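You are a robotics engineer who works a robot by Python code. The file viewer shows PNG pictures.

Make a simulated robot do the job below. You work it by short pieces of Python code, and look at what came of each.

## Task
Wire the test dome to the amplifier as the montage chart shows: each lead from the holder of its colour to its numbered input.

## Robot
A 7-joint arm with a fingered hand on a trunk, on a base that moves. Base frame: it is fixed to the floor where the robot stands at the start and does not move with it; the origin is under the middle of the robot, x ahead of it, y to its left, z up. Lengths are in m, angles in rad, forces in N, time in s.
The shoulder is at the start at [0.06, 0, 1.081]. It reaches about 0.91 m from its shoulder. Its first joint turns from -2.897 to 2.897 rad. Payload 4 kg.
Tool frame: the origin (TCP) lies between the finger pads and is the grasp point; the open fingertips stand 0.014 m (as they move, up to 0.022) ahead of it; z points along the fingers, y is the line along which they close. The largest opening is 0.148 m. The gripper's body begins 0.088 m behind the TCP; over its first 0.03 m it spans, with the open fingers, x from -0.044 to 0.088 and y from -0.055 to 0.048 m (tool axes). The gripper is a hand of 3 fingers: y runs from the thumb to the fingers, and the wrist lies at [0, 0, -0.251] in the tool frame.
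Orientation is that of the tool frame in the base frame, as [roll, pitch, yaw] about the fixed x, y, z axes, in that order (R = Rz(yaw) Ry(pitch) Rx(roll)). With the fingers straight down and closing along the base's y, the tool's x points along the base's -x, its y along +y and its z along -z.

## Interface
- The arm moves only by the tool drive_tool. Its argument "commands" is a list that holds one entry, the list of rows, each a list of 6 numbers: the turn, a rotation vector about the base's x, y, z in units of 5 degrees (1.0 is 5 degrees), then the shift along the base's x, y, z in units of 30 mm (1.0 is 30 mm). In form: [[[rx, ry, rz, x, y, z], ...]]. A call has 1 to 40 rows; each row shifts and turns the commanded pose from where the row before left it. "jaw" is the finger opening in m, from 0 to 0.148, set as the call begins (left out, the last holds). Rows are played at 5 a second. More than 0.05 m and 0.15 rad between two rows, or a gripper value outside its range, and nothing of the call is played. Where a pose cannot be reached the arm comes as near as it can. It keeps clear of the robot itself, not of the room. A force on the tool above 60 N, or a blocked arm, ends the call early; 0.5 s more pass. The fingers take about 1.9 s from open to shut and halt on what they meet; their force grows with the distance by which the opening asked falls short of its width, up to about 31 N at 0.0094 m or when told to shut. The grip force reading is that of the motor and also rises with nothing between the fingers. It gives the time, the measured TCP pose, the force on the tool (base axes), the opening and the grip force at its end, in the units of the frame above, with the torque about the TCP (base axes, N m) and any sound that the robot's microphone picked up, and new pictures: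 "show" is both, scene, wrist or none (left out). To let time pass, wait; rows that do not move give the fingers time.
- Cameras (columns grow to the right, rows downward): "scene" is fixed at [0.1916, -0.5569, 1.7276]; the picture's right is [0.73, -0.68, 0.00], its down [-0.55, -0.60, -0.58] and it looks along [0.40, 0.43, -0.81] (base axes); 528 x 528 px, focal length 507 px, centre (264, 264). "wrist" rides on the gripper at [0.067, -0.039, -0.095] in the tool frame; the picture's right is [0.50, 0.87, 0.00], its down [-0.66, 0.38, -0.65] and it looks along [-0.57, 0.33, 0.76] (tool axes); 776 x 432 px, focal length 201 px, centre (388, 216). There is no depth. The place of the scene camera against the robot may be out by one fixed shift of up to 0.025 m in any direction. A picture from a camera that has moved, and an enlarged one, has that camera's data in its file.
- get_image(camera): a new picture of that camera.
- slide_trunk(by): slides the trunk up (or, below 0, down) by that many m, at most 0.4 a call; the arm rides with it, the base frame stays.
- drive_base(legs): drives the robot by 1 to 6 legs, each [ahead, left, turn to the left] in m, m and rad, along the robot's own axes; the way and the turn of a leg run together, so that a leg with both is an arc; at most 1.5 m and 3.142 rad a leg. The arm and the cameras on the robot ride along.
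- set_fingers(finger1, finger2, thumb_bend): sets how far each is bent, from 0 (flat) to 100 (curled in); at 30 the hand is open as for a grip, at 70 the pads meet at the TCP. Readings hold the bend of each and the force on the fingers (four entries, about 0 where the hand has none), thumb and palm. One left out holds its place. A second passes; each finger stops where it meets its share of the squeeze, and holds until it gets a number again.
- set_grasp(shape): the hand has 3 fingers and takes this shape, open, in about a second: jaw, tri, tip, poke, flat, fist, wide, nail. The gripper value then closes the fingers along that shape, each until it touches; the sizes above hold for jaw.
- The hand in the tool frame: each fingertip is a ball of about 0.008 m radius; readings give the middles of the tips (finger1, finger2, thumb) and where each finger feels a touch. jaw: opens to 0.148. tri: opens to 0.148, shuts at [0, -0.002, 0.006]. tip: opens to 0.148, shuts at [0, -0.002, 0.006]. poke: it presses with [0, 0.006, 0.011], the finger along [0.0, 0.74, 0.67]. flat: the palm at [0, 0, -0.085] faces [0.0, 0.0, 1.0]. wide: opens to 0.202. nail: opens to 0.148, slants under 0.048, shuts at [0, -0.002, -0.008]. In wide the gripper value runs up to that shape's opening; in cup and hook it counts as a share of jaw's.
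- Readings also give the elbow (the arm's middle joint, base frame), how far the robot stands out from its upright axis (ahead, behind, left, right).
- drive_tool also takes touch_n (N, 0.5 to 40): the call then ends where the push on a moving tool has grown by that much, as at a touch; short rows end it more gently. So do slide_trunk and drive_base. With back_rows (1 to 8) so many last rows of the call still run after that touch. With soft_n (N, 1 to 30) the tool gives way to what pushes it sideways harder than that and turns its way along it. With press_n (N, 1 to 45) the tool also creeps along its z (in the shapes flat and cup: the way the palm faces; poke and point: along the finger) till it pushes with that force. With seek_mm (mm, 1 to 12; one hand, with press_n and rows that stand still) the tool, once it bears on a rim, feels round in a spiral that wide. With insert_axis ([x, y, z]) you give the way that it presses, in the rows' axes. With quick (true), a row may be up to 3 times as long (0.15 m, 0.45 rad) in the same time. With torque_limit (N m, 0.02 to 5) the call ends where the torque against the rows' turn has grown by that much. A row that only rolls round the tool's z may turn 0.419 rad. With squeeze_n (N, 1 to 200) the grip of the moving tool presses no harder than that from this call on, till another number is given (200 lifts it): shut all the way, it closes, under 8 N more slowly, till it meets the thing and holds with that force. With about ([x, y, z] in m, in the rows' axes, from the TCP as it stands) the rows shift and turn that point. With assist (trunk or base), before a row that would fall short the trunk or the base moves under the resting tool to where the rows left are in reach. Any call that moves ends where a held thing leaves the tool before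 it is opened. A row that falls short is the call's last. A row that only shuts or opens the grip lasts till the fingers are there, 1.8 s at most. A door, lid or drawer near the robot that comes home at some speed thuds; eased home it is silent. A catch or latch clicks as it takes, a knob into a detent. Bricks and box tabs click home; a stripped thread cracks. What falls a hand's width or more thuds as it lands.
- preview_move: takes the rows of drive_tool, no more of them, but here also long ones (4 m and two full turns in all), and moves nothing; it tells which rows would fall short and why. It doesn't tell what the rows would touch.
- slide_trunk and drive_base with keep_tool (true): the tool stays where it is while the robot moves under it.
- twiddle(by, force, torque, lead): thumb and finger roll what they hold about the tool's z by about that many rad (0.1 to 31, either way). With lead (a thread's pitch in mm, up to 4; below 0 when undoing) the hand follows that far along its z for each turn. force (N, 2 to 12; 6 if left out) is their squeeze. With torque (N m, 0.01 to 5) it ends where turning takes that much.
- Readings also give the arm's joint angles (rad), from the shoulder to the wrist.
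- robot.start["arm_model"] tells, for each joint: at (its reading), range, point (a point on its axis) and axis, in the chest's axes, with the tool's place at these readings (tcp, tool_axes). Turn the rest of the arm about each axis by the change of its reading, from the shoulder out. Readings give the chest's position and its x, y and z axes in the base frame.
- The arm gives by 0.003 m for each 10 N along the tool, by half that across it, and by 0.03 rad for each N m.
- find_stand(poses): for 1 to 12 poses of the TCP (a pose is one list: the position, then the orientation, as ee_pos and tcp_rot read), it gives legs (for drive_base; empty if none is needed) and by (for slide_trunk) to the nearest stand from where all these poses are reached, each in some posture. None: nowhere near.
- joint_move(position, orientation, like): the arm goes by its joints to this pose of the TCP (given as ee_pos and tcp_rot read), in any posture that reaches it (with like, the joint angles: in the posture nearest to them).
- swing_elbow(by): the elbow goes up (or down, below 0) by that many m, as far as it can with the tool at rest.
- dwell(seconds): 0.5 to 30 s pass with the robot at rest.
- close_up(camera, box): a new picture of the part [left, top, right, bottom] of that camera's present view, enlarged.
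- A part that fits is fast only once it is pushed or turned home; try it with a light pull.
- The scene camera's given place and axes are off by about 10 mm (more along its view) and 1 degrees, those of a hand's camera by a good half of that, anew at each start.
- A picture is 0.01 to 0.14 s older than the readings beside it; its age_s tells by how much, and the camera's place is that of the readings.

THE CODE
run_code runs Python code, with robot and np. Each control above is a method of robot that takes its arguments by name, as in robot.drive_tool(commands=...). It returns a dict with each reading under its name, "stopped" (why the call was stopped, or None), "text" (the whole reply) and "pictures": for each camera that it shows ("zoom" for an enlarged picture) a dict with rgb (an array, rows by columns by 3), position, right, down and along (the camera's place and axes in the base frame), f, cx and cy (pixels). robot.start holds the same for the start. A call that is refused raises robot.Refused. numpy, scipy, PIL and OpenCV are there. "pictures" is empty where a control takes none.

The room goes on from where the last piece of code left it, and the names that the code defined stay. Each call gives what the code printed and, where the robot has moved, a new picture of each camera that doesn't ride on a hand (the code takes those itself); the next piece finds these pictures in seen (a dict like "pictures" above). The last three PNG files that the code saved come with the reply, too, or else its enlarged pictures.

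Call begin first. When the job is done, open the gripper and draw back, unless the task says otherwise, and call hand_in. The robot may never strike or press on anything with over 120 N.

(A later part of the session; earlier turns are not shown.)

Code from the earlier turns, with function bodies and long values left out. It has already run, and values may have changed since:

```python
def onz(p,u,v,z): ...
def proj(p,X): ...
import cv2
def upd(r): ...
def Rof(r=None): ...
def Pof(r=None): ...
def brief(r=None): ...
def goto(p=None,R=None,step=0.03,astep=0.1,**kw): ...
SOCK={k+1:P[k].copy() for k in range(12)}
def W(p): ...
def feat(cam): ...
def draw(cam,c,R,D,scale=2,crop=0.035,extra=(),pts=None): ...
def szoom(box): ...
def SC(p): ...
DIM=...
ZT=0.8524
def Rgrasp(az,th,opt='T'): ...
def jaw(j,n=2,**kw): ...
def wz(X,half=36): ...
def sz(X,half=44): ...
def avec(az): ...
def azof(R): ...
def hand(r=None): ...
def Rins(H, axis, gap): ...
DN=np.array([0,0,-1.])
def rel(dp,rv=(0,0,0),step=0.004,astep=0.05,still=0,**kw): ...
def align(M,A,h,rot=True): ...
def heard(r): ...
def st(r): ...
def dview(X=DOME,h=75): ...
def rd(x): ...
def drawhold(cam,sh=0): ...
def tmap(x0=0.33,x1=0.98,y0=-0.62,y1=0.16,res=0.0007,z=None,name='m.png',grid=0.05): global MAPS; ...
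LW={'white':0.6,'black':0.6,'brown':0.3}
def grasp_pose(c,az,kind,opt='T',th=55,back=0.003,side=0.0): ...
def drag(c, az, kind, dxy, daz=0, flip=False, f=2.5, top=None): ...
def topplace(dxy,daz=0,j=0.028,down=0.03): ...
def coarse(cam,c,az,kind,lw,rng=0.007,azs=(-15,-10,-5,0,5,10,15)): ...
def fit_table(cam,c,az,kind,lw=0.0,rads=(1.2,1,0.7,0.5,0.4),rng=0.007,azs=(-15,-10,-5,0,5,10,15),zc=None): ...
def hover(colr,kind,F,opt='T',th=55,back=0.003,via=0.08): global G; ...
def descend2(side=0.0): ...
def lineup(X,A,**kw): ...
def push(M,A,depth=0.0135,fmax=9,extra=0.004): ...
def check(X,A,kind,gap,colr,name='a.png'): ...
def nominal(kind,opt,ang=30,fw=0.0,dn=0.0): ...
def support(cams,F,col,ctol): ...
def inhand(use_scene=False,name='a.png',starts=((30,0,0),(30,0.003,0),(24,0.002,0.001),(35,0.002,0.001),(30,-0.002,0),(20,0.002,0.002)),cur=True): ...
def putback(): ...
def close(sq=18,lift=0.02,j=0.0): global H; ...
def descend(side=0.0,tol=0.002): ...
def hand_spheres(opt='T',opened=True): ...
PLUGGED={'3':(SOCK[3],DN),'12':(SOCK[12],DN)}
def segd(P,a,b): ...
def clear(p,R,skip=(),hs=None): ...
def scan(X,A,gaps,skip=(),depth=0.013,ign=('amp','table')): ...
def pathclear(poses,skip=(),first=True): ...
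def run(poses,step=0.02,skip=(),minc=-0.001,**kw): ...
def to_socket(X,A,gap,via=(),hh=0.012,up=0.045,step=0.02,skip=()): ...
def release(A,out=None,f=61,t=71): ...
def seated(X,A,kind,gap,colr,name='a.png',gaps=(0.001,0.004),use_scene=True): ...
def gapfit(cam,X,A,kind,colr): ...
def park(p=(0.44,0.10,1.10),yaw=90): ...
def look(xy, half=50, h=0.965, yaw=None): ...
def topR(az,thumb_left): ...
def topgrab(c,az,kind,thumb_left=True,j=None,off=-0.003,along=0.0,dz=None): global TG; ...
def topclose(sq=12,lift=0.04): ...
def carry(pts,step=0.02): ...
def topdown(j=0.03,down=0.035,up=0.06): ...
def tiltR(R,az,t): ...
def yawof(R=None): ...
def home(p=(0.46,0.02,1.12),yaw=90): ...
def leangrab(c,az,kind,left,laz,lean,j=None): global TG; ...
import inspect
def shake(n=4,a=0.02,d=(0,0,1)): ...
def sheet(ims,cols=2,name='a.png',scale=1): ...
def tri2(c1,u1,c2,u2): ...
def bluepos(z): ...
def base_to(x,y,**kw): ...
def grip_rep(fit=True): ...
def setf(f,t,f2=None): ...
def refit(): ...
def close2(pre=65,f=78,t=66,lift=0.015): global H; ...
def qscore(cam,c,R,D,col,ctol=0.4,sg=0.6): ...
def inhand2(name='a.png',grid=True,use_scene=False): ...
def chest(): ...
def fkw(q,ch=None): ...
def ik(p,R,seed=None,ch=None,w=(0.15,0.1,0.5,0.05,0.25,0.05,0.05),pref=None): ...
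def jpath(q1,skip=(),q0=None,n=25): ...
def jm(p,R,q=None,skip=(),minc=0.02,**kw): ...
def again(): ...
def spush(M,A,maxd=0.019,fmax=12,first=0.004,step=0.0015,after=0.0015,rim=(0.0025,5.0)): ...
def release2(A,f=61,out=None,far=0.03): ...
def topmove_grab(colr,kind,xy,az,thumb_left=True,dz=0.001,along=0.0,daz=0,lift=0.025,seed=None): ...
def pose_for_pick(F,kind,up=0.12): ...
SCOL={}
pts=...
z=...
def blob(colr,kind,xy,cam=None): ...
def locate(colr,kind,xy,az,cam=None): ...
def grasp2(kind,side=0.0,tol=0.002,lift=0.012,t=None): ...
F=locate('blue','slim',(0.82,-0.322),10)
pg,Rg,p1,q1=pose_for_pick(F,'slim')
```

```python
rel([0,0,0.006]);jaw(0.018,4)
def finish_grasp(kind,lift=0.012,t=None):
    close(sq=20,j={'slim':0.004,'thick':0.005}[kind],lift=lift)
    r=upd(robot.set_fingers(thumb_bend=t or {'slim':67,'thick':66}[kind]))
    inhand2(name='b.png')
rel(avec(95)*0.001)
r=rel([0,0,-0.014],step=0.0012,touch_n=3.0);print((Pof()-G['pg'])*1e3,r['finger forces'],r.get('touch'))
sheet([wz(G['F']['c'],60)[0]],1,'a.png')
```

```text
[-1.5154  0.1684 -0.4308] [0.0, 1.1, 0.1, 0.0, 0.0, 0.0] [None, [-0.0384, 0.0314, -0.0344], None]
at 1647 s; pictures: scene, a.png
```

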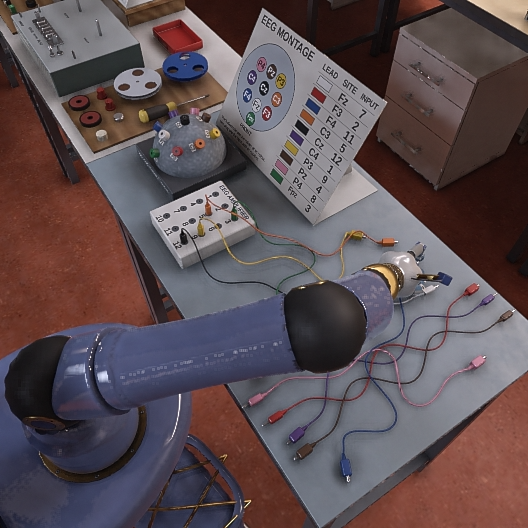

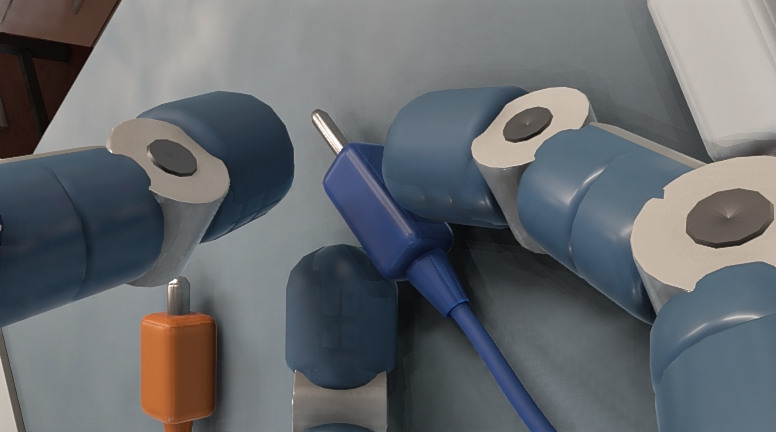

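```python
finish_grasp('slim');brief()
scan(SOCK[11],DN,[-180,-150,-135,-120,-105,-60,-30,0])
```

```text
w 0.0116 gf 19.7 bend [70.0, 70.0, 69.0] ff [16.5, 17.0, 0.1, 0.1, 8.0, 0.1] F [-0.9, 0.3, -0.9] 
  tips [[0.0106, 0.001, 0.0038], [-0.0113, 0.0011, 0.0043], [0.0001, -0.0038, 0.0005]] 
  touch [[0.0061, 0.0019, 0.0035], [-0.0065, 0.0018, 0.0036], [-0.0001, 0.0002, 0.0047]]
w 0.0116 gf 20.1 bend [70.0, 70.0, 69.0] ff [18.3, 18.4, 0.0, 0.1, 7.2, 0.1] F [0.0, 0.7, -0.1] 
  tips [[0.0102, 0.002, 0.0046], [-0.0113, 0.0011, 0.0043], [0.0001, -0.0038, 0.0005]] 
  touch [[0.0056, 0.0023, 0.0048], [-0.006, 0.0024, 0.0034], [0.0, 0.0002, 0.0049]]
inhand [0.7488 0.495  7.3453] [-0.0169 -0.6228  0.7822] fw 5.4 dn 5.0 ang 38.5 support 91 rms 0.10
  t=1652 bend [70.0, 70.0, 66.0] ff [11.5, 11.6, 0.0] w 0.0 contacts (along, below centre) mm [(-2.5, -2.5), (-2.8, -2.2), None]
t=1652 pos [0.821, -0.3231, 0.8807] rot [-2.181, 0.003, -1.475] F [-0.1, 0.2, 0.7] M [0.0, -0.02, 0.0] q [0.799, 1.089, 0.66, 1.723, -0.124, -0.351, 2.496] stopped: None
-180 [('p_12', -0.3), ('p_5', 4.1), ('p_3', 13.9)] amp 5.7
-150 [('p_12', 8.3), ('p_9', 12.9), ('p_5', 35.6)] amp 5.7
-135 [('p_12', 12.5), ('p_9', 15.0), ('p_5', 35.5)] amp 5.7
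-120 [('p_12', 17.0), ('p_9', 18.5), ('p_5', 32.7)] amp 5.7
-105 [('p_12', 21.8), ('p_9', 23.2), ('h_red', 30.4)] amp 5.7
-60 [('p_12', 9.6), ('p_9', 37.0), ('p_5', 42.8)] amp 5.7
-30 [('p_12', -0.4), ('p_9', 28.8), ('p_5', 53.1)] amp 5.7
0 [('p_12', -1.4), ('p_9', 18.1), ('p_5', 55.1)] amp 5.7
at 1652 s; pictures: scene, b.png
```

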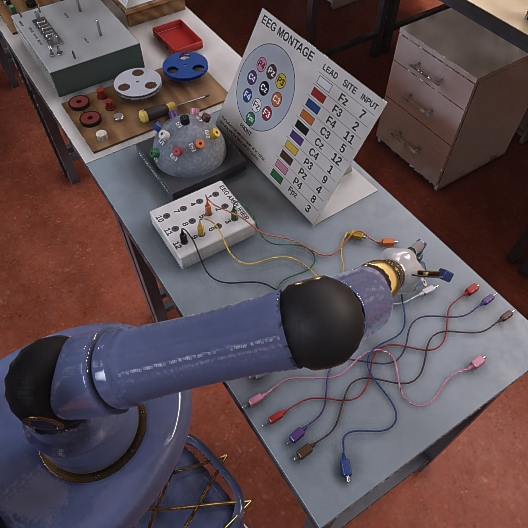

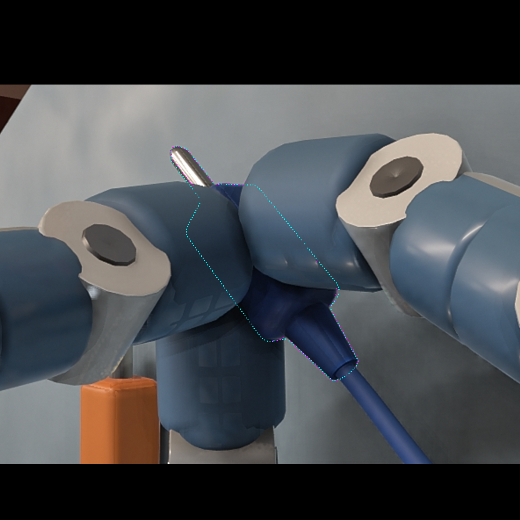

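```python
R=Rgrasp(10,65)
run([(np.array((0.80,-0.33,0.97)),Rgrasp(8,55)),(np.array((0.66,-0.40,1.18)),Rgrasp(10,60)),(np.array((0.56,-0.44,1.36)),R),(np.array((0.56,-0.43,1.44)),R),(np.array((0.67,-0.295,1.43)),R)],step=0.02);brief();grip_rep(False)
upd(robot.dwell(seconds=4))
w=W(robot.get_image(camera='wrist')['pictures']['wrist']);zs=SC(szoom([270,240,390,360]))
sheet([zs,w],2,'a.png')
```

```text
every row is in reach
path [('table', 17, 0), ('chart', 176, 0), ('amp', 278, 0), ('p_3', 303, 0)]
t=1664 pos [0.6679, -0.2965, 1.4293] rot [-2.005, 0.0, -1.399] F [-1.0, 0.0, -0.4] M [-0.02, -0.01, 0.01] q [2.185, 0.36, 2.126, 1.6, 0.058, 0.634, 2.742] stopped: None
  t=1664 bend [70.0, 70.0, 66.0] ff [11.4, 11.3, 0.0] w 0.0 contacts (along, below centre) mm [(-1.9, -2.4), (-2.1, -2.7), None]
at 1669 s; pictures: scene, a.png
```

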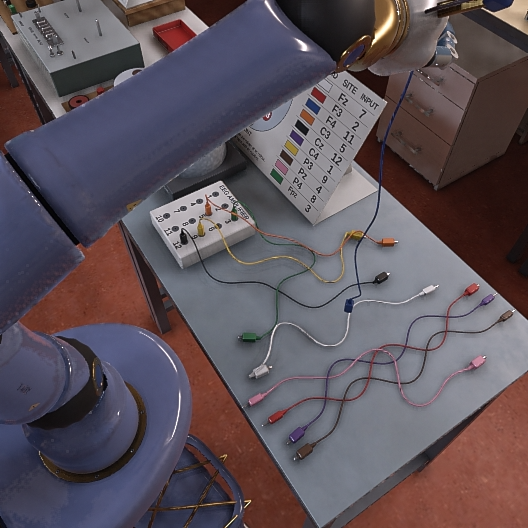

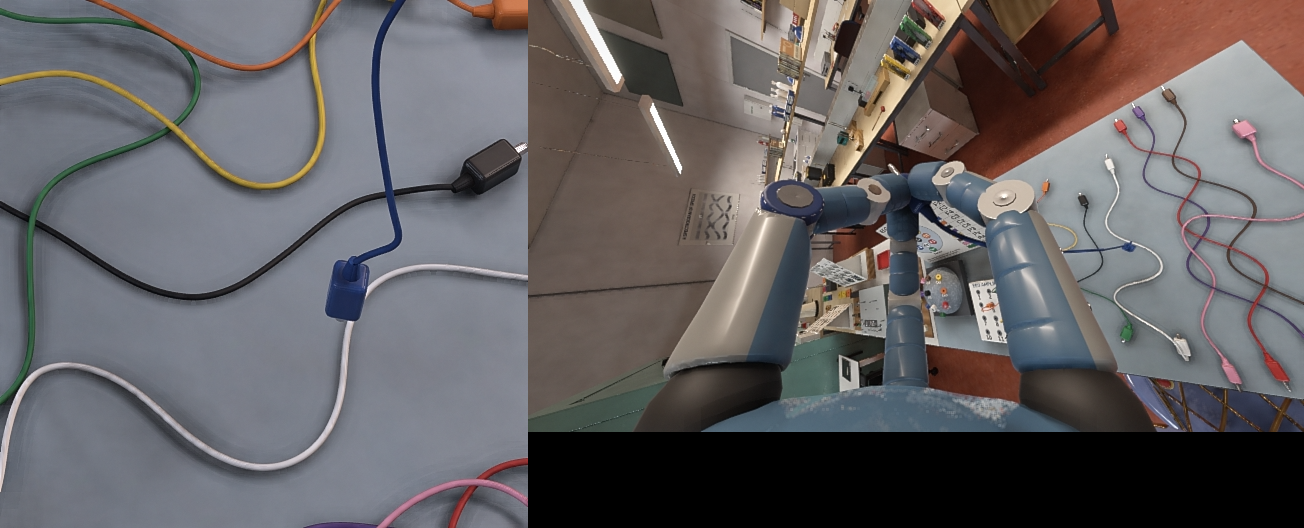

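```python
X,e=tri2(zs,(347,290),w,(1128-528,246));print(X,e,X-Pof())
def laydown(X,target,dirxy,half=0.022):
    # hanging plug centre X; touch it down near target while moving along dirxy
    d=np.array([dirxy[0],dirxy[1],0.]);d/=np.linalg.norm(d);off=X-Pof();R=Rof()
    p0=np.array([target[0],target[1],ZT+half])-off-d*0.012
    run([(p0-d*0.025+[0,0,0.02],R)],step=0.007);rel([0,0,0],still=5)
    run([(p0,R),(p0+d*0.04-[0,0,0.025],R),(p0+d*0.08-[0,0,0.06],R)],step=0.008)
laydown(X,(0.612,-0.285),(-0.27,0.96));brief()
via=[(np.array((0.60,-0.15,1.22)),Rgrasp(25,45)),(np.array((0.56,-0.07,1.10)),Rgrasp(50,5)),(np.array((0.52,0.03,1.04)),Rgrasp(70,-30))]
to_socket(SOCK[11],DN,avec(-108),via=via,step=0.02)
M=lineup(SOCK[11],DN)
```

```text
[ 0.6249 -0.3116  0.9193] [np.float64(0.0008298930621790076), np.float64(0.0008298930621788282)] [-0.0431 -0.0151 -0.51  ]
every row is in reach
path [('chart', 401, 0), ('p_3', 524, 0), ('table', 530, 0), ('p_9', 539, 0)]
every row is in reach
path [('chart', 338, 2), ('p_3', 405, 2), ('p_9', 417, 2), ('p_12', 426, 2)]
t=1677 pos [0.6389, -0.2046, 1.3249] rot [-2.005, 0.001, -1.391] F [-0.1, -0.7, -0.5] M [-0.01, -0.03, 0.01] q [2.531, 0.403, 2.574, 2.091, -0.051, 0.265, 2.964] stopped: None
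path [('p_12', 26, 4), ('p_9', 29, 4), ('amp', 31, 4), ('p_5', 43, 4)]
every row is in reach
path [('p_12', 51, 3), ('p_9', 54, 3), ('p_5', 70, 3), ('amp', 76, 3)]
F [0.4, -0.7, 1.0]
every row is in reach
path [('p_12', 26, 0), ('p_9', 29, 0), ('amp', 31, 0), ('p_5', 43, 0)]
t=1688 pos [0.5148, 0.0759, 0.9426] rot [2.474, -0.013, -0.303] F [-0.6, 0.0, 0.0] M [0.0, -0.02, 0.01] q [1.855, -1.162, 2.208, 1.236, 0.396, 1.6, 2.313] stopped: None
w 0.0 gf 11.4 bend [70.0, 70.0, 66.0] ff [11.3, 11.3, 0.0, 0.1, 0.1, 0.0] F [-0.6, 0.0, 0.0] 
  tips [[0.0114, 0.0005, 0.0035], [-0.0107, 0.0011, 0.0042], [0.0006, -0.0088, 0.0007]] 
  touch [[0.0058, 0.0001, 0.004], [-0.0058, 0.0001, 0.0034], None]
ring [(array([-0.4669,  1.1059, -0.3452]), np.float32(90.60765)), (array([ 0.1629, -0.3885, -0.2303]), np.float32(74.70745))] 
 h 12.0 lat [-0.4688 -0.5549  0.    ] tilt 3.3 inhand [-0.0537  0.4673  9.0093] [-0.0166 -0.6643  0.7473] n [117, 143] rms 0.11
ring [(array([ 0.1698, -0.8557,  0.53  ]), np.float32(85.31112)), (array([ 0.1707, -0.3657, -0.2098]), np.float32(65.291176))] 
 h 2.6 lat [0.2854 1.0691 0.    ] tilt 0.5 inhand [-0.0275  0.5012  8.8736] [-0.0141 -0.6673  0.7446] n [115, 141] rms 0.11
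at 1688 s; pictures: scene, a.png
```

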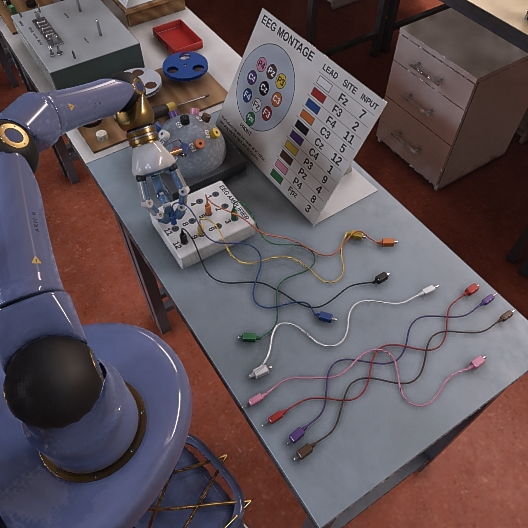

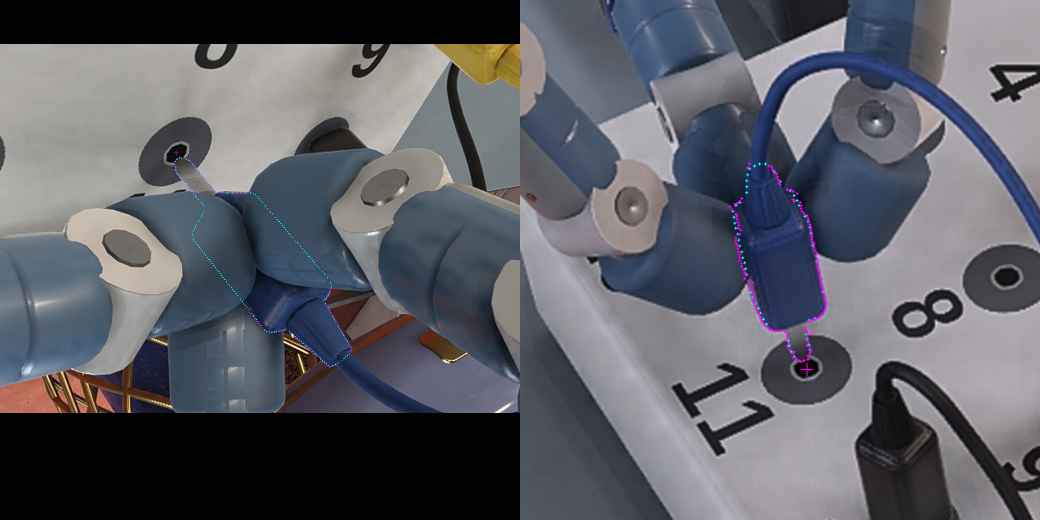

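```python
def seat_amp(n,colr):
    ok=spush(M,DN)
    if not ok:
        sheet([wz(SOCK[n]+[0,0,0.012],52)[0],sz(SOCK[n]+[0,0,0.012],44)],2,'a.png');hand();raise Exception('no snap')
    release2(DN);PLUGGED[str(n)]=(SOCK[n],DN)
    rel([0,0,0.07],step=0.012)
    im=gapfit(sz(SOCK[n]+[0,0,0.012],44),SOCK[n],DN,'slim',colr);sheet([im],1,'a.png',0.6)
seat_amp(11,'blue')
goto([0.48,0.06,1.13]);home((0.44,0.04,1.15))
tmap(0.34,0.94,-0.58,0.14,0.0007)
```

```text
d 2.4 fa 0.5 fl 0.6 [11.3, 11.6, 0.9] [] 
d 3.4 fa 1.4 fl 0.8 [11.4, 12.0, 0.9] [] 
d 5.0 fa 2.7 fl 0.7 [11.9, 12.0, 0.9] [] 
d 6.9 fa 1.8 fl 0.5 [11.7, 11.9, 0.9] [] 
d 8.3 fa 3.4 fl 1.7 [12.1, 11.8, 0.9] [] 
d 10.2 fa 4.5 fl 1.5 [12.0, 12.6, 0.9] [] 
d 11.2 fa 5.9 fl 3.5 [10.1, 10.6, 5.3] [] 
d 12.5 fa 8.0 fl 4.3 [10.7, 11.1, 4.4] [] 
d 13.2 fa 10.3 fl 5.5 [11.0, 11.3, 4.7] [] 
d 14.9 fa 8.1 fl 5.0 [10.9, 11.1, 4.8] [] 
d 16.4 fa 7.9 fl 4.6 [10.9, 10.9, 4.7] ['heard: snap'] 
after d 16.9 fa 10.6 []
unloaded 10.1 -> [0.31, 5.46, 3.86] []
[0.1, 0.0, 0.1, 0.1, 5.7, 0.0] [2.0, 5.3, -1.9] [] [0.0005, -0.0029, -0.0009]
[-0.8, -0.7, -0.3] None []
[0.4, -0.6, 0.7] None []
blue gap -0.4 score 0.49
t=1717 pos [0.4395, 0.0397, 1.1509] rot [3.138, -0.002, 1.568] F [0.8, 0.8, 0.0] M [-0.01, -0.01, 0.01] q [-0.517, 0.033, 0.195, 1.845, -0.009, 1.26, 0.733] stopped: None
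at 1717 s; pictures: scene, a.png, m.png
```

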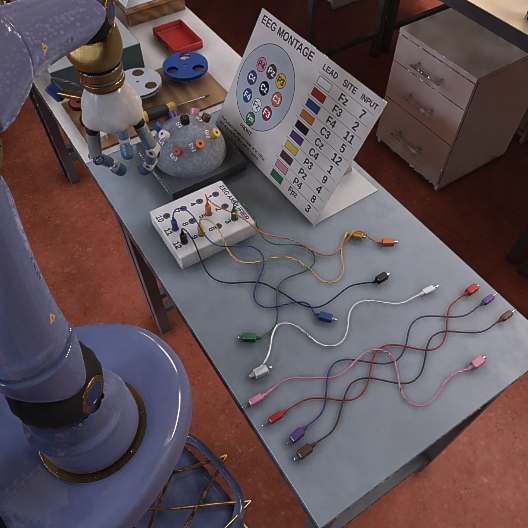

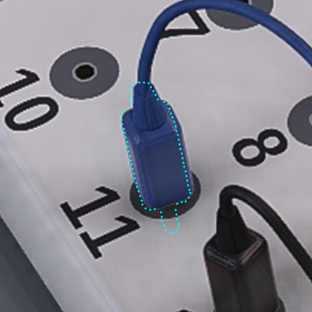

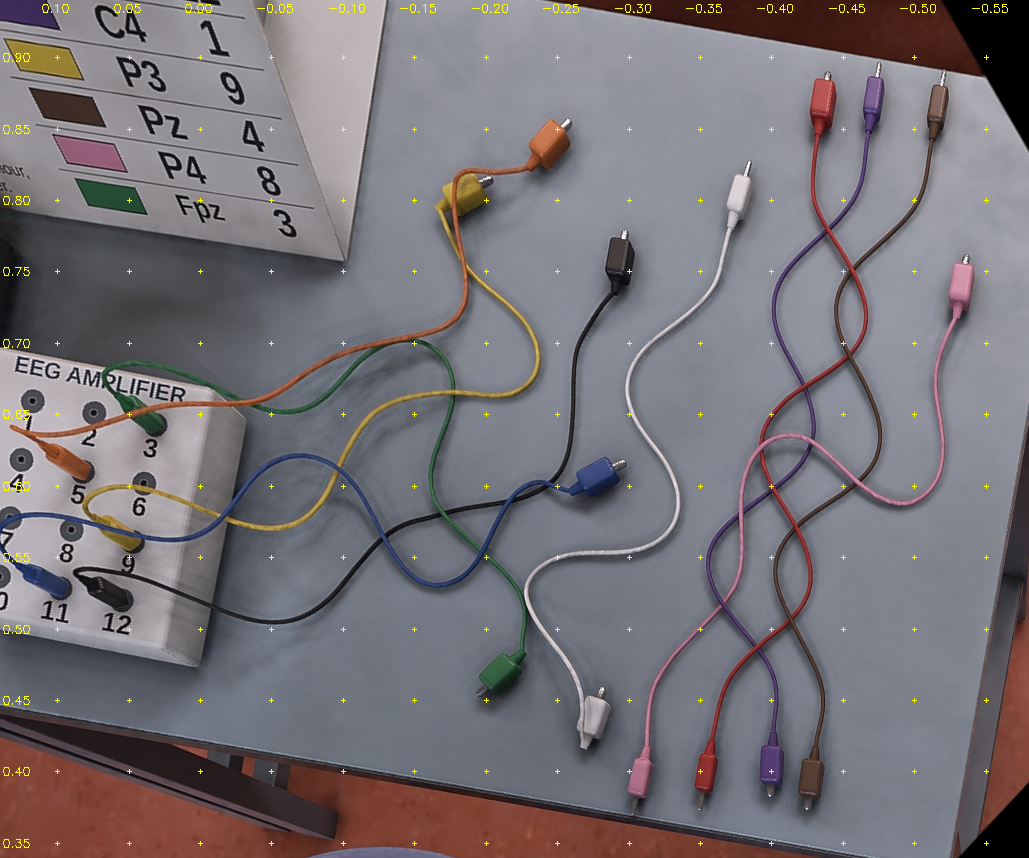

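```python
F=locate('pink','thick',(0.74,-0.533),-5)
pg,Rg,p1,q1=pose_for_pick(F,'thick')
jaw(0.029,1)
jm(p1,Rg,seed=[q1+0.2,0.8,0.3,1.8,0,-0.3,2.4])
hover('pink','thick',F)
grasp2('thick');brief()
```

```text
located pink [ 0.7387 -0.5329  0.8595] az -10.3 189 0.13
q [ 1.31  0.76  0.8   1.88 -0.35 -0.14  2.8 ]
jpath [('table', 126), ('p_3', 137), ('chart', 148), ('p_9', 148)] z 1.00..1.15 mid [ 0.69 -0.17  1.03] lowest elbow/wrist 1.16
t=1721 pos [0.7095, -0.5281, 1.013] rot [-2.178, 0.001, -1.748] F [0.3, -0.5, 0.9] M [0.02, -0.01, -0.01] q [1.321, 0.766, 0.805, 1.873, -0.346, -0.14, 2.786] stopped: None
every row is in reach
t=1723 pos [0.7105, -0.5271, 0.8911] rot [-2.182, -0.002, -1.749] F [0.6, 0.2, 0.2] M [0.0, 0.02, -0.01] q [1.269, 1.061, 0.73, 1.838, -0.23, -0.335, 2.484] stopped: None
wrist [ 0.7404 -0.5354  0.8596] az -10.1 124 0.10 diff [ 1.7467 -2.5096  0.1221] cam-ee [ 0.0275 -0.8532  1.3942]
touch dz -2.9 xy [-0.5539  0.3326] [1.4, 1.7, 0.0, 0.1, 0.1, 0.0] [-0.9, -0.4, 3.6] [[0.022, 0.0179, 0.0103], [-0.022, 0.0166, 0.0109], None]
w 0.0134 gf 20.0 bend [68.0, 68.0, 68.0] ff [16.6, 16.5, 0.0, 0.0, 10.3, 0.0] F [0.8, 0.1, -0.3] 
  tips [[0.0121, 0.0046, 0.004], [-0.0119, 0.0034, 0.0047], [0.0001, -0.0071, 0.0023]] 
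  touch [[0.0079, 0.0044, 0.0044], [-0.0067, 0.004, 0.0052], [0.0005, -0.0018, 0.005]]
w 0.0125 gf 20.4 bend [68.0, 68.0, 68.0] ff [17.5, 17.6, 0.0, 0.0, 9.5, 0.0] F [0.4, 1.3, 0.4] 
  tips [[0.0122, 0.005, 0.0044], [-0.0119, 0.0034, 0.0047], [0.0001, -0.0071, 0.0023]] 
  touch [[0.008, 0.0049, 0.0056], [-0.0071, 0.0034, 0.005], [0.0, -0.0025, 0.0048]]
inhand [ 0.3177 -0.4052  8.0557] [ 0.0084 -0.5773  0.8165] fw 6.8 dn 4.3 ang 35.3 support 103 rms 0.08
  t=1734 bend [69.0, 69.0, 65.0] ff [11.5, 11.5, 1.1] w 0.0041 contacts (along, below centre) mm [(-4.9, -0.4), (-4.5, -0.5), (2.4, -6.6)]
t=1734 pos [0.7377, -0.5354, 0.8804] rot [-2.181, -0.003, -1.749] F [-0.2, -0.4, -0.4] M [-0.01, 0.02, -0.03] q [1.211, 1.122, 0.717, 1.721, -0.209, -0.297, 2.461] stopped: None
at 1734 s; pictures: scene, a.png, b.png
```

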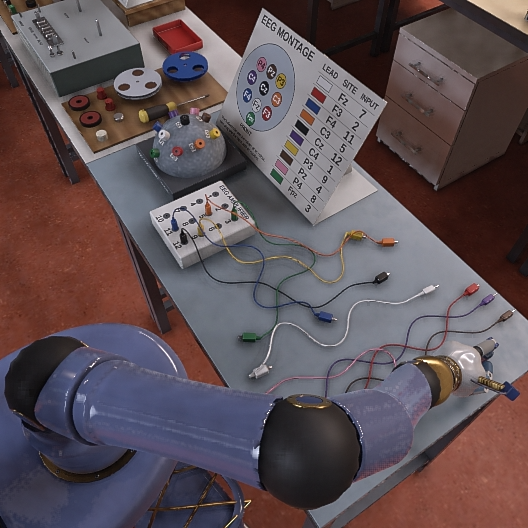

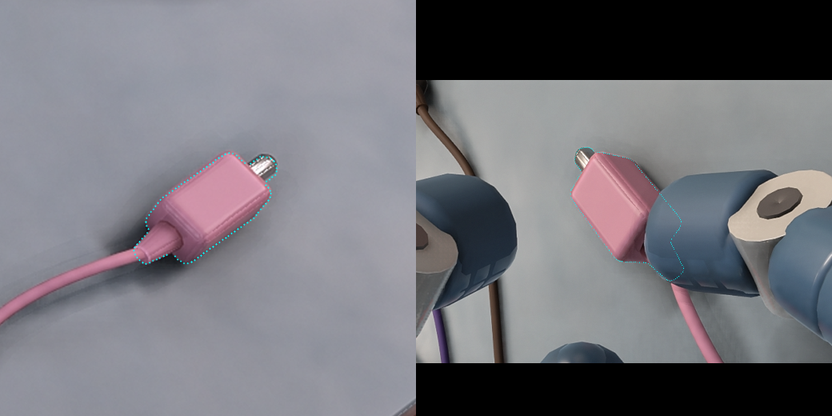

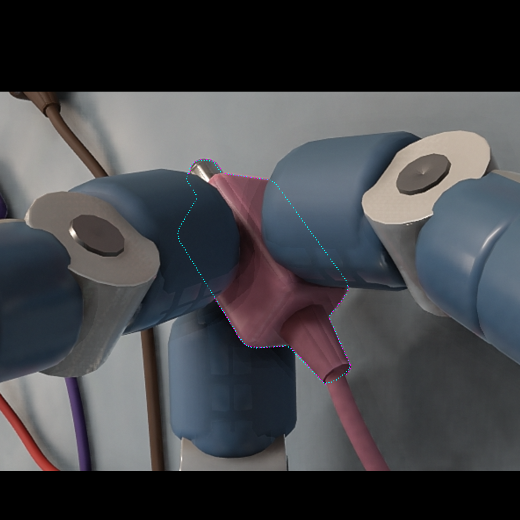

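```python
R=Rgrasp(-10,65)
run([(np.array((0.72,-0.50,1.0)),Rgrasp(-10,58)),(np.array((0.70,-0.45,1.2)),R),(np.array((0.70,-0.45,1.28)),R)],step=0.02);brief()
ims=[szoom([245,330,375,460])]
for z_ in (1.33,1.37):
    run([(np.array((0.70,-0.45,z_)),R)],step=0.01);ims.append(szoom([245,330,375,460]))
sheet(ims,3,'a.png');grip_rep(False)
```

```text
every row is in reach
path [('table', 19, 0), ('chart', 362, 1), ('amp', 431, 0), ('p_3', 449, 1)]
t=1740 pos [0.7001, -0.4508, 1.2796] rot [-1.997, 0.0, -1.75] F [-0.1, 0.7, -0.4] M [-0.01, 0.04, 0.0] q [1.85, 0.332, 1.492, 1.857, 0.075, 0.147, 2.697] stopped: None
every row is in reach
path [('chart', 392, 0), ('table', 410, 0), ('p_3', 521, 0), ('amp', 528, 0)]
every row is in reach
path [('chart', 415, 0), ('table', 460, 0), ('p_3', 554, 0), ('amp', 565, 0)]
  t=1744 bend [68.0, 68.0, 67.0] ff [10.5, 10.4, 4.1] w 0.0019 contacts (along, below centre) mm [(-4.8, 1.9), (-5.4, 1.8), (-2.5, -3.3)]
at 1746 s; pictures: scene, a.png
```

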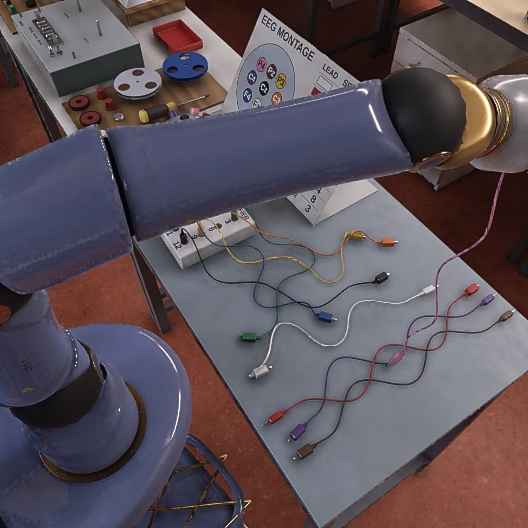

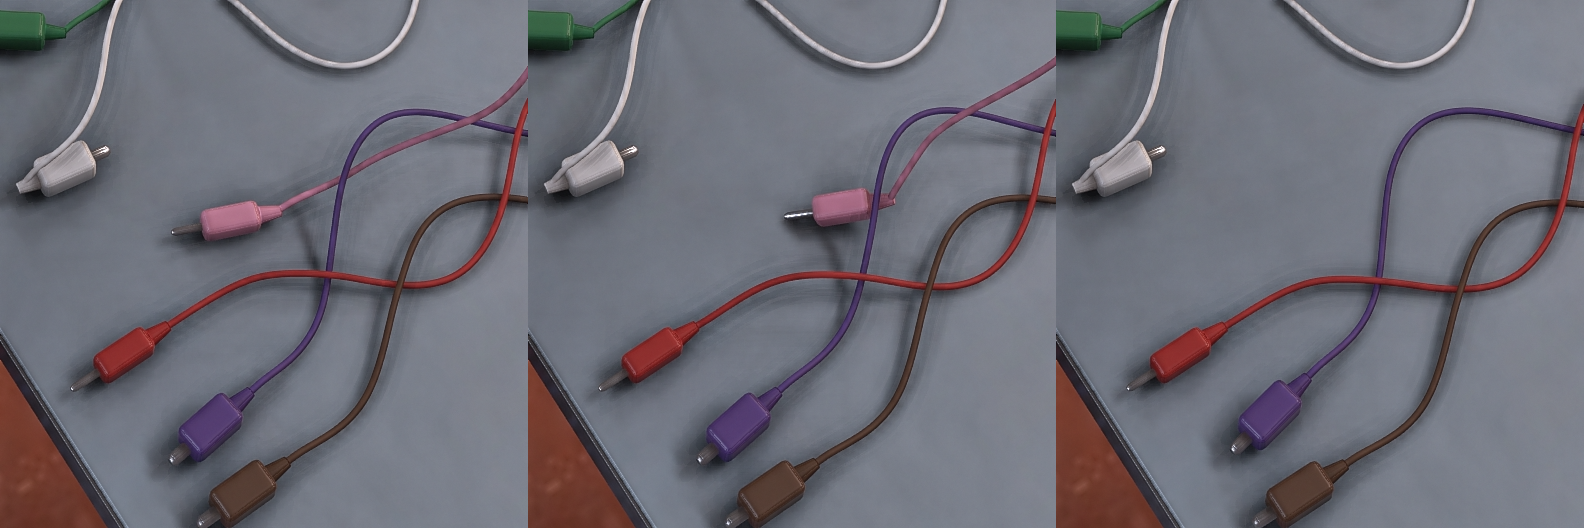

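```python
run([(np.array((0.70,-0.45,1.44)),R),(np.array((0.50,-0.48,1.44)),R)],step=0.012);brief()
upd(robot.dwell(seconds=4));grip_rep(False)
w=W(robot.get_image(camera='wrist')['pictures']['wrist']);zs=SC(szoom([290,380,410,500]))
sheet([zs,w],2,'a.png')
```

```text
every row is in reach
path [('chart', 436, 0), ('table', 501, 0), ('p_3', 582, 0), ('amp', 595, 0)]
t=1752 pos [0.4977, -0.4813, 1.4404] rot [-2.002, 0.0, -1.743] F [-0.4, -0.1, 0.2] M [-0.01, 0.01, -0.02] q [2.864, 0.559, 2.339, 1.689, 0.077, 0.789, 2.628] stopped: None
  t=1757 bend [68.0, 68.0, 67.0] ff [10.3, 10.1, 3.8] w 0.0017 contacts (along, below centre) mm [(-5.5, 2.0), (-5.8, 2.1), (-2.8, -3.2)]
at 1757 s; pictures: scene, a.png
```

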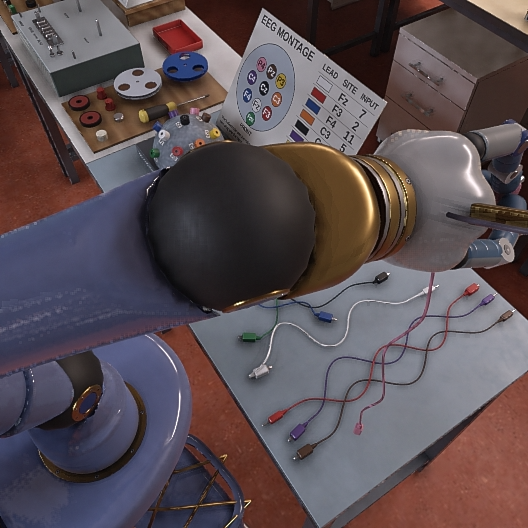

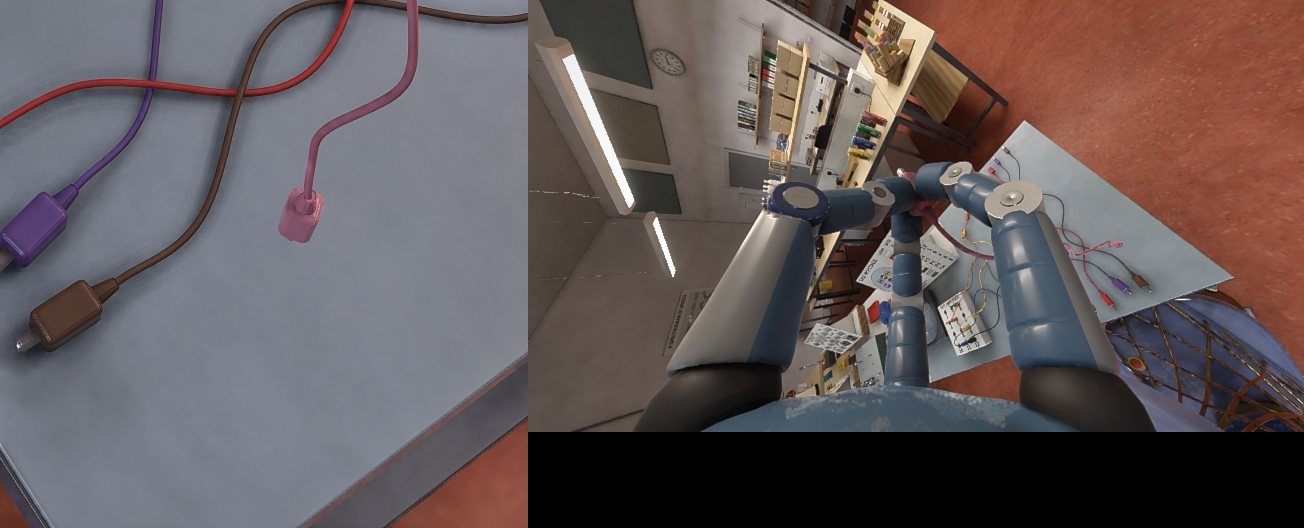

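```python
X,e=tri2(zs,(301,214),w,(1117-528,243));print(X,e,X-Pof())
laydown(X,(0.465,-0.485),(0.98,-0.12),half=0.027);brief()
a=szoom([290,380,410,500])
pg,Rg=grasp_pose([0.80,-0.545,0],-8,'thick')
run([(np.array((0.68,-0.51,1.2)),Rgrasp(-8,60)),(np.array((0.80,-0.535,1.02)),Rg),(np.array((0.84,-0.545,0.93)),Rg)],step=0.02);brief()
sheet([a,szoom([290,380,410,500])],2,'a.png')
```

```text
[ 0.4684 -0.4716  0.9148] [np.float64(0.002319077105826208), np.float64(0.002319077105826153)] [-0.0295  0.0097 -0.5256]
every row is in reach
path [('table', 551, 0), ('chart', 613, 0), ('p_9', 666, 0), ('p_12', 667, 0)]
every row is in reach
path [('table', 471, 2), ('chart', 536, 2), ('p_3', 607, 2), ('p_9', 611, 2)]
t=1767 pos [0.5632, -0.5049, 1.3447] rot [-2.003, 0.001, -1.743] F [-0.2, -0.3, 0.0] M [-0.02, 0.01, 0.0] q [2.562, 0.545, 2.054, 1.874, 0.028, 0.469, 2.583] stopped: None
every row is in reach
path [('table', 57, 2), ('chart', 376, 2), ('amp', 474, 2), ('p_3', 487, 2)]
t=1775 pos [0.8413, -0.5439, 0.9311] rot [-2.18, 0.002, -1.715] F [1.0, -0.2, 0.3] M [0.01, 0.0, 0.02] q [0.979, 1.15, 0.677, 1.299, -0.052, -0.009, 2.426] stopped: None
at 1775 s; pictures: scene, a.png
```

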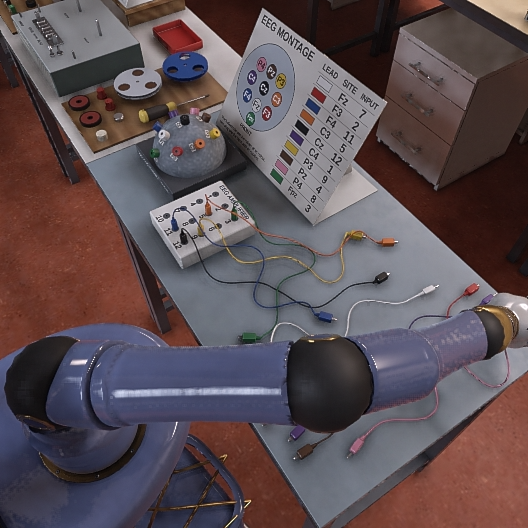

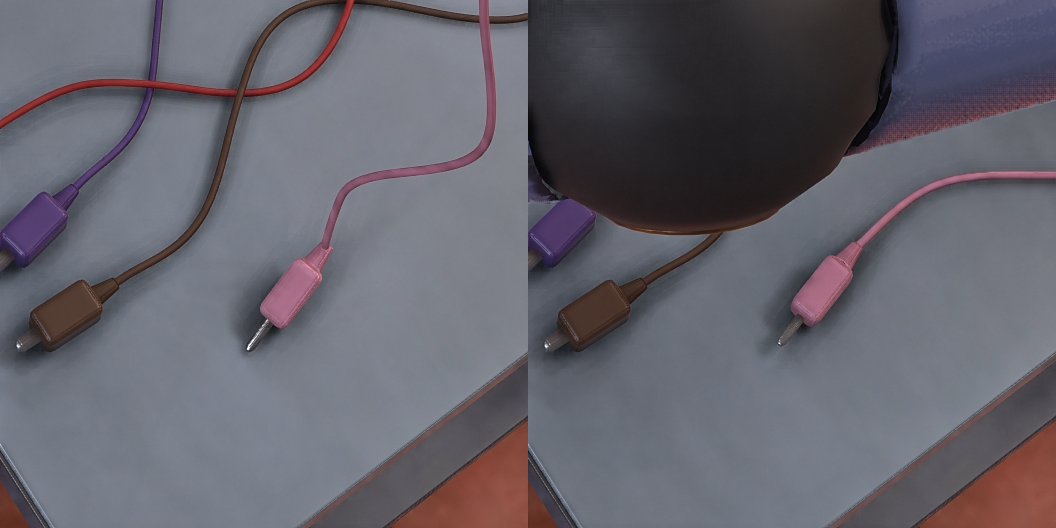

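```python
pg,Rg=grasp_pose([0.825,-0.548,0],-20,'thick')
run([(pg+[0,0,0.03],Rg)],step=0.01)
w=W(robot.get_image(camera='wrist')['pictures']['wrist']);zs=SC(szoom([410,290,528,408]))
sheet([zs,w],2,'a.png')
```

```text
every row is in reach
path [('table', 29, 0), ('chart', 371, 0), ('amp', 428, 0), ('p_3', 442, 0)]
at 1776 s; pictures: scene, a.png
```

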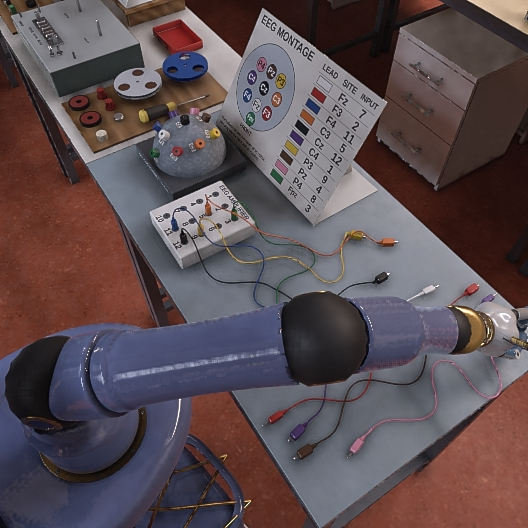

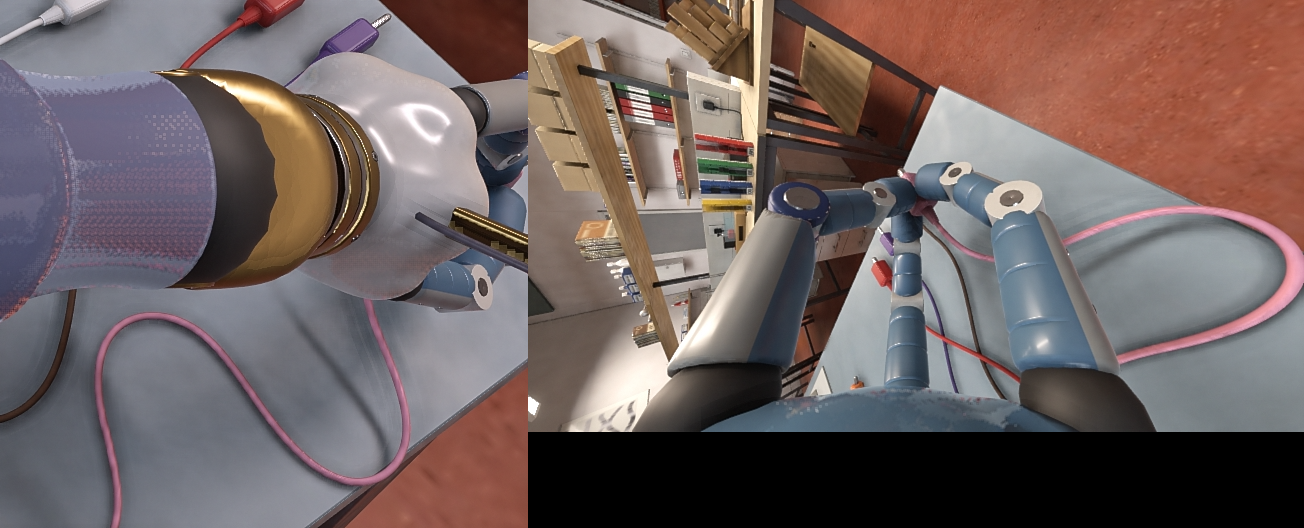

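```python
def setdown(depth=0.035):
    r=rel([0,0,-depth],step=0.0015,touch_n=2.0);print('down',r['ee_pos'],bool(r['stopped']));rel([0,0,0.002])
    setf(61,60);rel([0,0,0.03],step=0.008);goto(Pof()+[0,0,0.10],step=0.025)
setdown()
home((0.55,-0.25,1.15),yaw=40)
F=locate('pink','slim',(0.462,-0.479),190)
pg,Rg,p1,q1=pose_for_pick(F,'slim')
print(ik(p1,Rg),ik(pg,Rg))
tmap(0.34,0.94,-0.62,-0.2,0.0007)
```

```text
down [0.8222, -0.5467, 0.8671] True
t=1793 pos [0.5501, -0.2498, 1.1494] rot [3.14, -0.002, 0.702] F [0.8, 0.3, -0.3] M [0.03, 0.01, 0.01] q [0.159, 0.094, 0.024, 1.772, -0.002, 1.272, 0.75] stopped: None
located pink [ 0.4643 -0.4804  0.8579] az -175.3 215 0.13
(array([ 0.3371,  0.9784, -0.2392,  1.1439, -0.3179,  1.8462, -0.5815]), 1.4570368361358646e-05, 0.00012180325208171142) (array([ 0.4466,  1.171 , -0.0699,  1.2206, -0.3955,  1.6109, -0.4037]), 5.597069922792472e-07, 5.444065801624598e-06)
at 1793 s; pictures: scene, m.png
```

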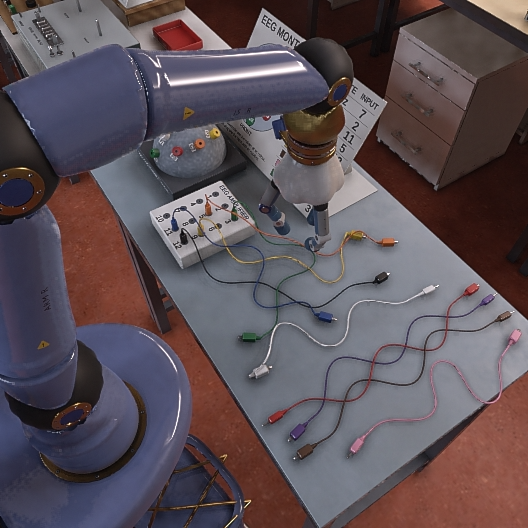

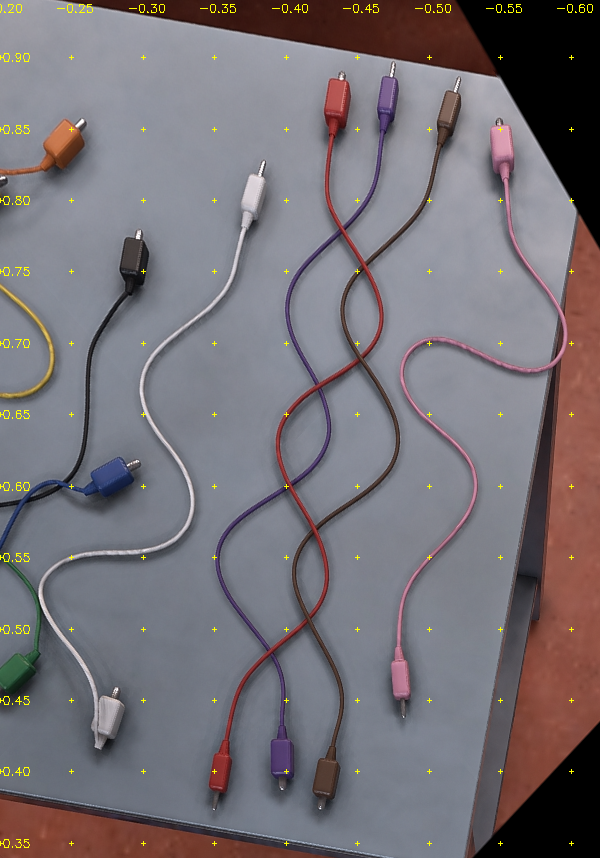

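```python
jaw(0.026,1)
jm(p1-[0,0,0.03],Rg)
hover('pink','slim',F)
grasp2('slim');brief()
scan(SOCK[8],DN,[-180,-150,-135,-120,-105,-90,-75,-60,-30,0,30])
```

```text
q [ 0.4   1.02 -0.12  1.15 -0.37  1.82 -0.51]
jpath [('table', 109), ('chart', 320), ('p_3', 323), ('p_9', 332)] z 0.98..1.15 mid [ 0.55 -0.37  1.07] lowest elbow/wrist 1.13
t=1796 pos [0.494, -0.4783, 0.9815] rot [-2.178, -0.001, 1.65] F [0.7, -0.4, 0.1] M [0.01, 0.0, 0.01] q [0.41, 1.018, -0.101, 1.145, -0.386, 1.826, -0.496] stopped: None
every row is in reach
t=1799 pos [0.4935, -0.4774, 0.8899] rot [-2.184, -0.003, 1.659] F [-0.1, 0.8, 0.1] M [-0.03, -0.02, 0.01] q [0.412, 1.19, -0.093, 1.103, -0.367, 1.703, -0.443] stopped: None
wrist [ 0.465  -0.484   0.8581] az -175.6 155 0.11 diff [ 0.7519 -3.5705  0.1774] cam-ee [-0.4528 -0.4948  0.3738]
touch dz -1.4 xy [1.1452 0.2436] [0.2, 0.5, 0.1, 0.0, 0.1, 0.0] [-0.2, 0.1, 1.0] [None, [-0.0208, 0.0167, 0.0108], None]
w 0.0119 gf 19.8 bend [69.0, 69.0, 68.0] ff [16.5, 16.3, 0.0, 0.1, 9.3, 0.0] F [0.0, -0.7, 0.1] 
  tips [[0.011, 0.0034, 0.0044], [-0.0104, 0.0025, 0.0043], [0.0, -0.0055, 0.0022]] 
  touch [[0.0058, 0.0031, 0.004], [-0.0059, 0.0027, 0.0044], [0.0001, -0.0007, 0.0056]]
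w 0.0118 gf 20.1 bend [69.0, 69.0, 68.0] ff [17.7, 17.7, 0.0, 0.0, 8.5, 0.0] F [-0.3, -0.3, -1.1] 
  tips [[0.011, 0.0034, 0.0044], [-0.0104, 0.0025, 0.0043], [0.0, -0.0055, 0.0022]] 
  touch [[0.0058, 0.0025, 0.0038], [-0.006, 0.0027, 0.0038], [0.0002, -0.0006, 0.0045]]
inhand [-0.1542  1.2984  9.7306] [ 0.0033 -0.506   0.8625] fw 7.7 dn 6.0 ang 30.4 support 101 rms 0.06
  t=1810 bend [69.0, 69.0, 68.0] ff [10.1, 9.9, 3.7] w 0.0001 contacts (along, below centre) mm [(-6.1, -2.8), (-5.7, -2.2), (-1.3, -4.5)]
t=1810 pos [0.469, -0.4841, 0.8805] rot [-2.184, -0.002, 1.646] F [-0.1, -0.2, 0.0] M [0.0, -0.03, -0.02] q [0.435, 1.162, -0.105, 1.206, -0.367, 1.627, -0.433] stopped: None
-180 [('p_5', -7.3), ('p_9', -2.4), ('p_11', 18.8)] amp 8.1
-150 [('p_9', 7.8), ('p_11', 9.0), ('p_5', 9.5)] amp 8.1
-135 [('p_11', 4.3), ('p_5', 8.4), ('p_9', 12.9)] amp 8.1
-120 [('p_11', -1.8), ('p_5', 3.2), ('p_9', 17.8)] amp 8.1
-105 [('p_11', -4.4), ('p_5', -3.2), ('p_9', 22.8)] amp 8.1
-90 [('p_5', -4.1), ('p_11', 0.1), ('p_12', 19.8)] amp 8.1
-75 [('p_5', 0.7), ('p_11', 5.9), ('p_12', 15.3)] amp 8.1
-60 [('p_5', 6.1), ('p_9', 10.7), ('p_11', 10.9)] amp 8.1
-30 [('p_11', -2.3), ('p_9', -0.1), ('p_5', 15.9)] amp 8.1
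0 [('p_11', -7.3), ('p_9', 1.4), ('p_12', 17.5)] amp 8.1
30 [('p_12', -7.4), ('p_5', 8.9), ('p_11', 9.6)] amp 8.1
at 1810 s; pictures: scene, a.png, b.png
```

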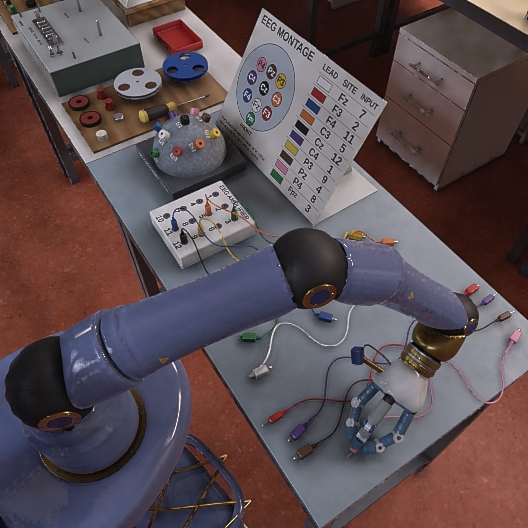

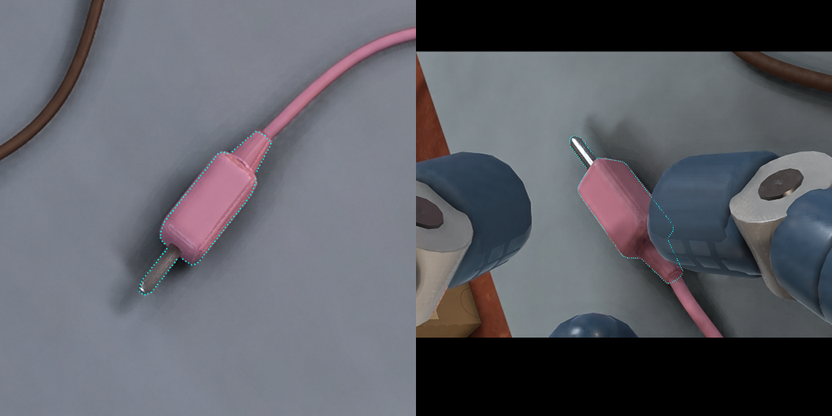

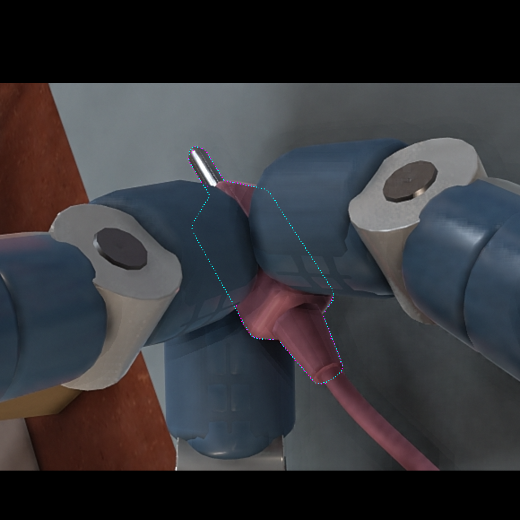

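```python
R=Rgrasp(-10,72)
run([(np.array((0.50,-0.48,0.97)),Rgrasp(180,45)),(np.array((0.60,-0.47,1.10)),Rgrasp(110,20)),(np.array((0.70,-0.48,1.24)),Rgrasp(30,45)),(np.array((0.82,-0.51,1.34)),R),(np.array((0.83,-0.51,1.44)),R)],step=0.02);grip_rep(False)
run([(np.array((0.875,-0.33,1.43)),R)],step=0.012);brief()
upd(robot.dwell(seconds=4));grip_rep(False)
w=W(robot.get_image(camera='wrist')['pictures']['wrist']);zs=SC(szoom([360,190,480,310]))
sheet([zs,w],2,'a.png')
```

```text
every row is in reach
path [('table', 17, 0), ('chart', 350, 0), ('amp', 388, 0), ('p_3', 400, 0)]
  t=1824 bend [70.0, 70.0, 66.0] ff [10.1, 10.0, 1.1] w 0.0 contacts (along, below centre) mm [(-5.0, -3.0), (-6.4, -3.5), (-2.1, -6.3)]
every row is in reach
path [('chart', 344, 0), ('table', 554, 0), ('p_3', 585, 0), ('amp', 603, 0)]
t=1828 pos [0.8757, -0.3275, 1.4297] rot [-1.883, 0.003, -1.74] F [-0.1, -0.6, -0.3] M [-0.01, 0.03, 0.0] q [-0.155, 0.471, -0.611, 0.988, 0.599, 0.522, 2.801] stopped: None
  t=1832 bend [70.0, 70.0, 66.0] ff [10.2, 10.1, 1.1] w 0.0 contacts (along, below centre) mm [(-4.2, -3.1), (-5.6, -3.4), (-1.4, -6.5)]
at 1833 s; pictures: scene, a.png
```

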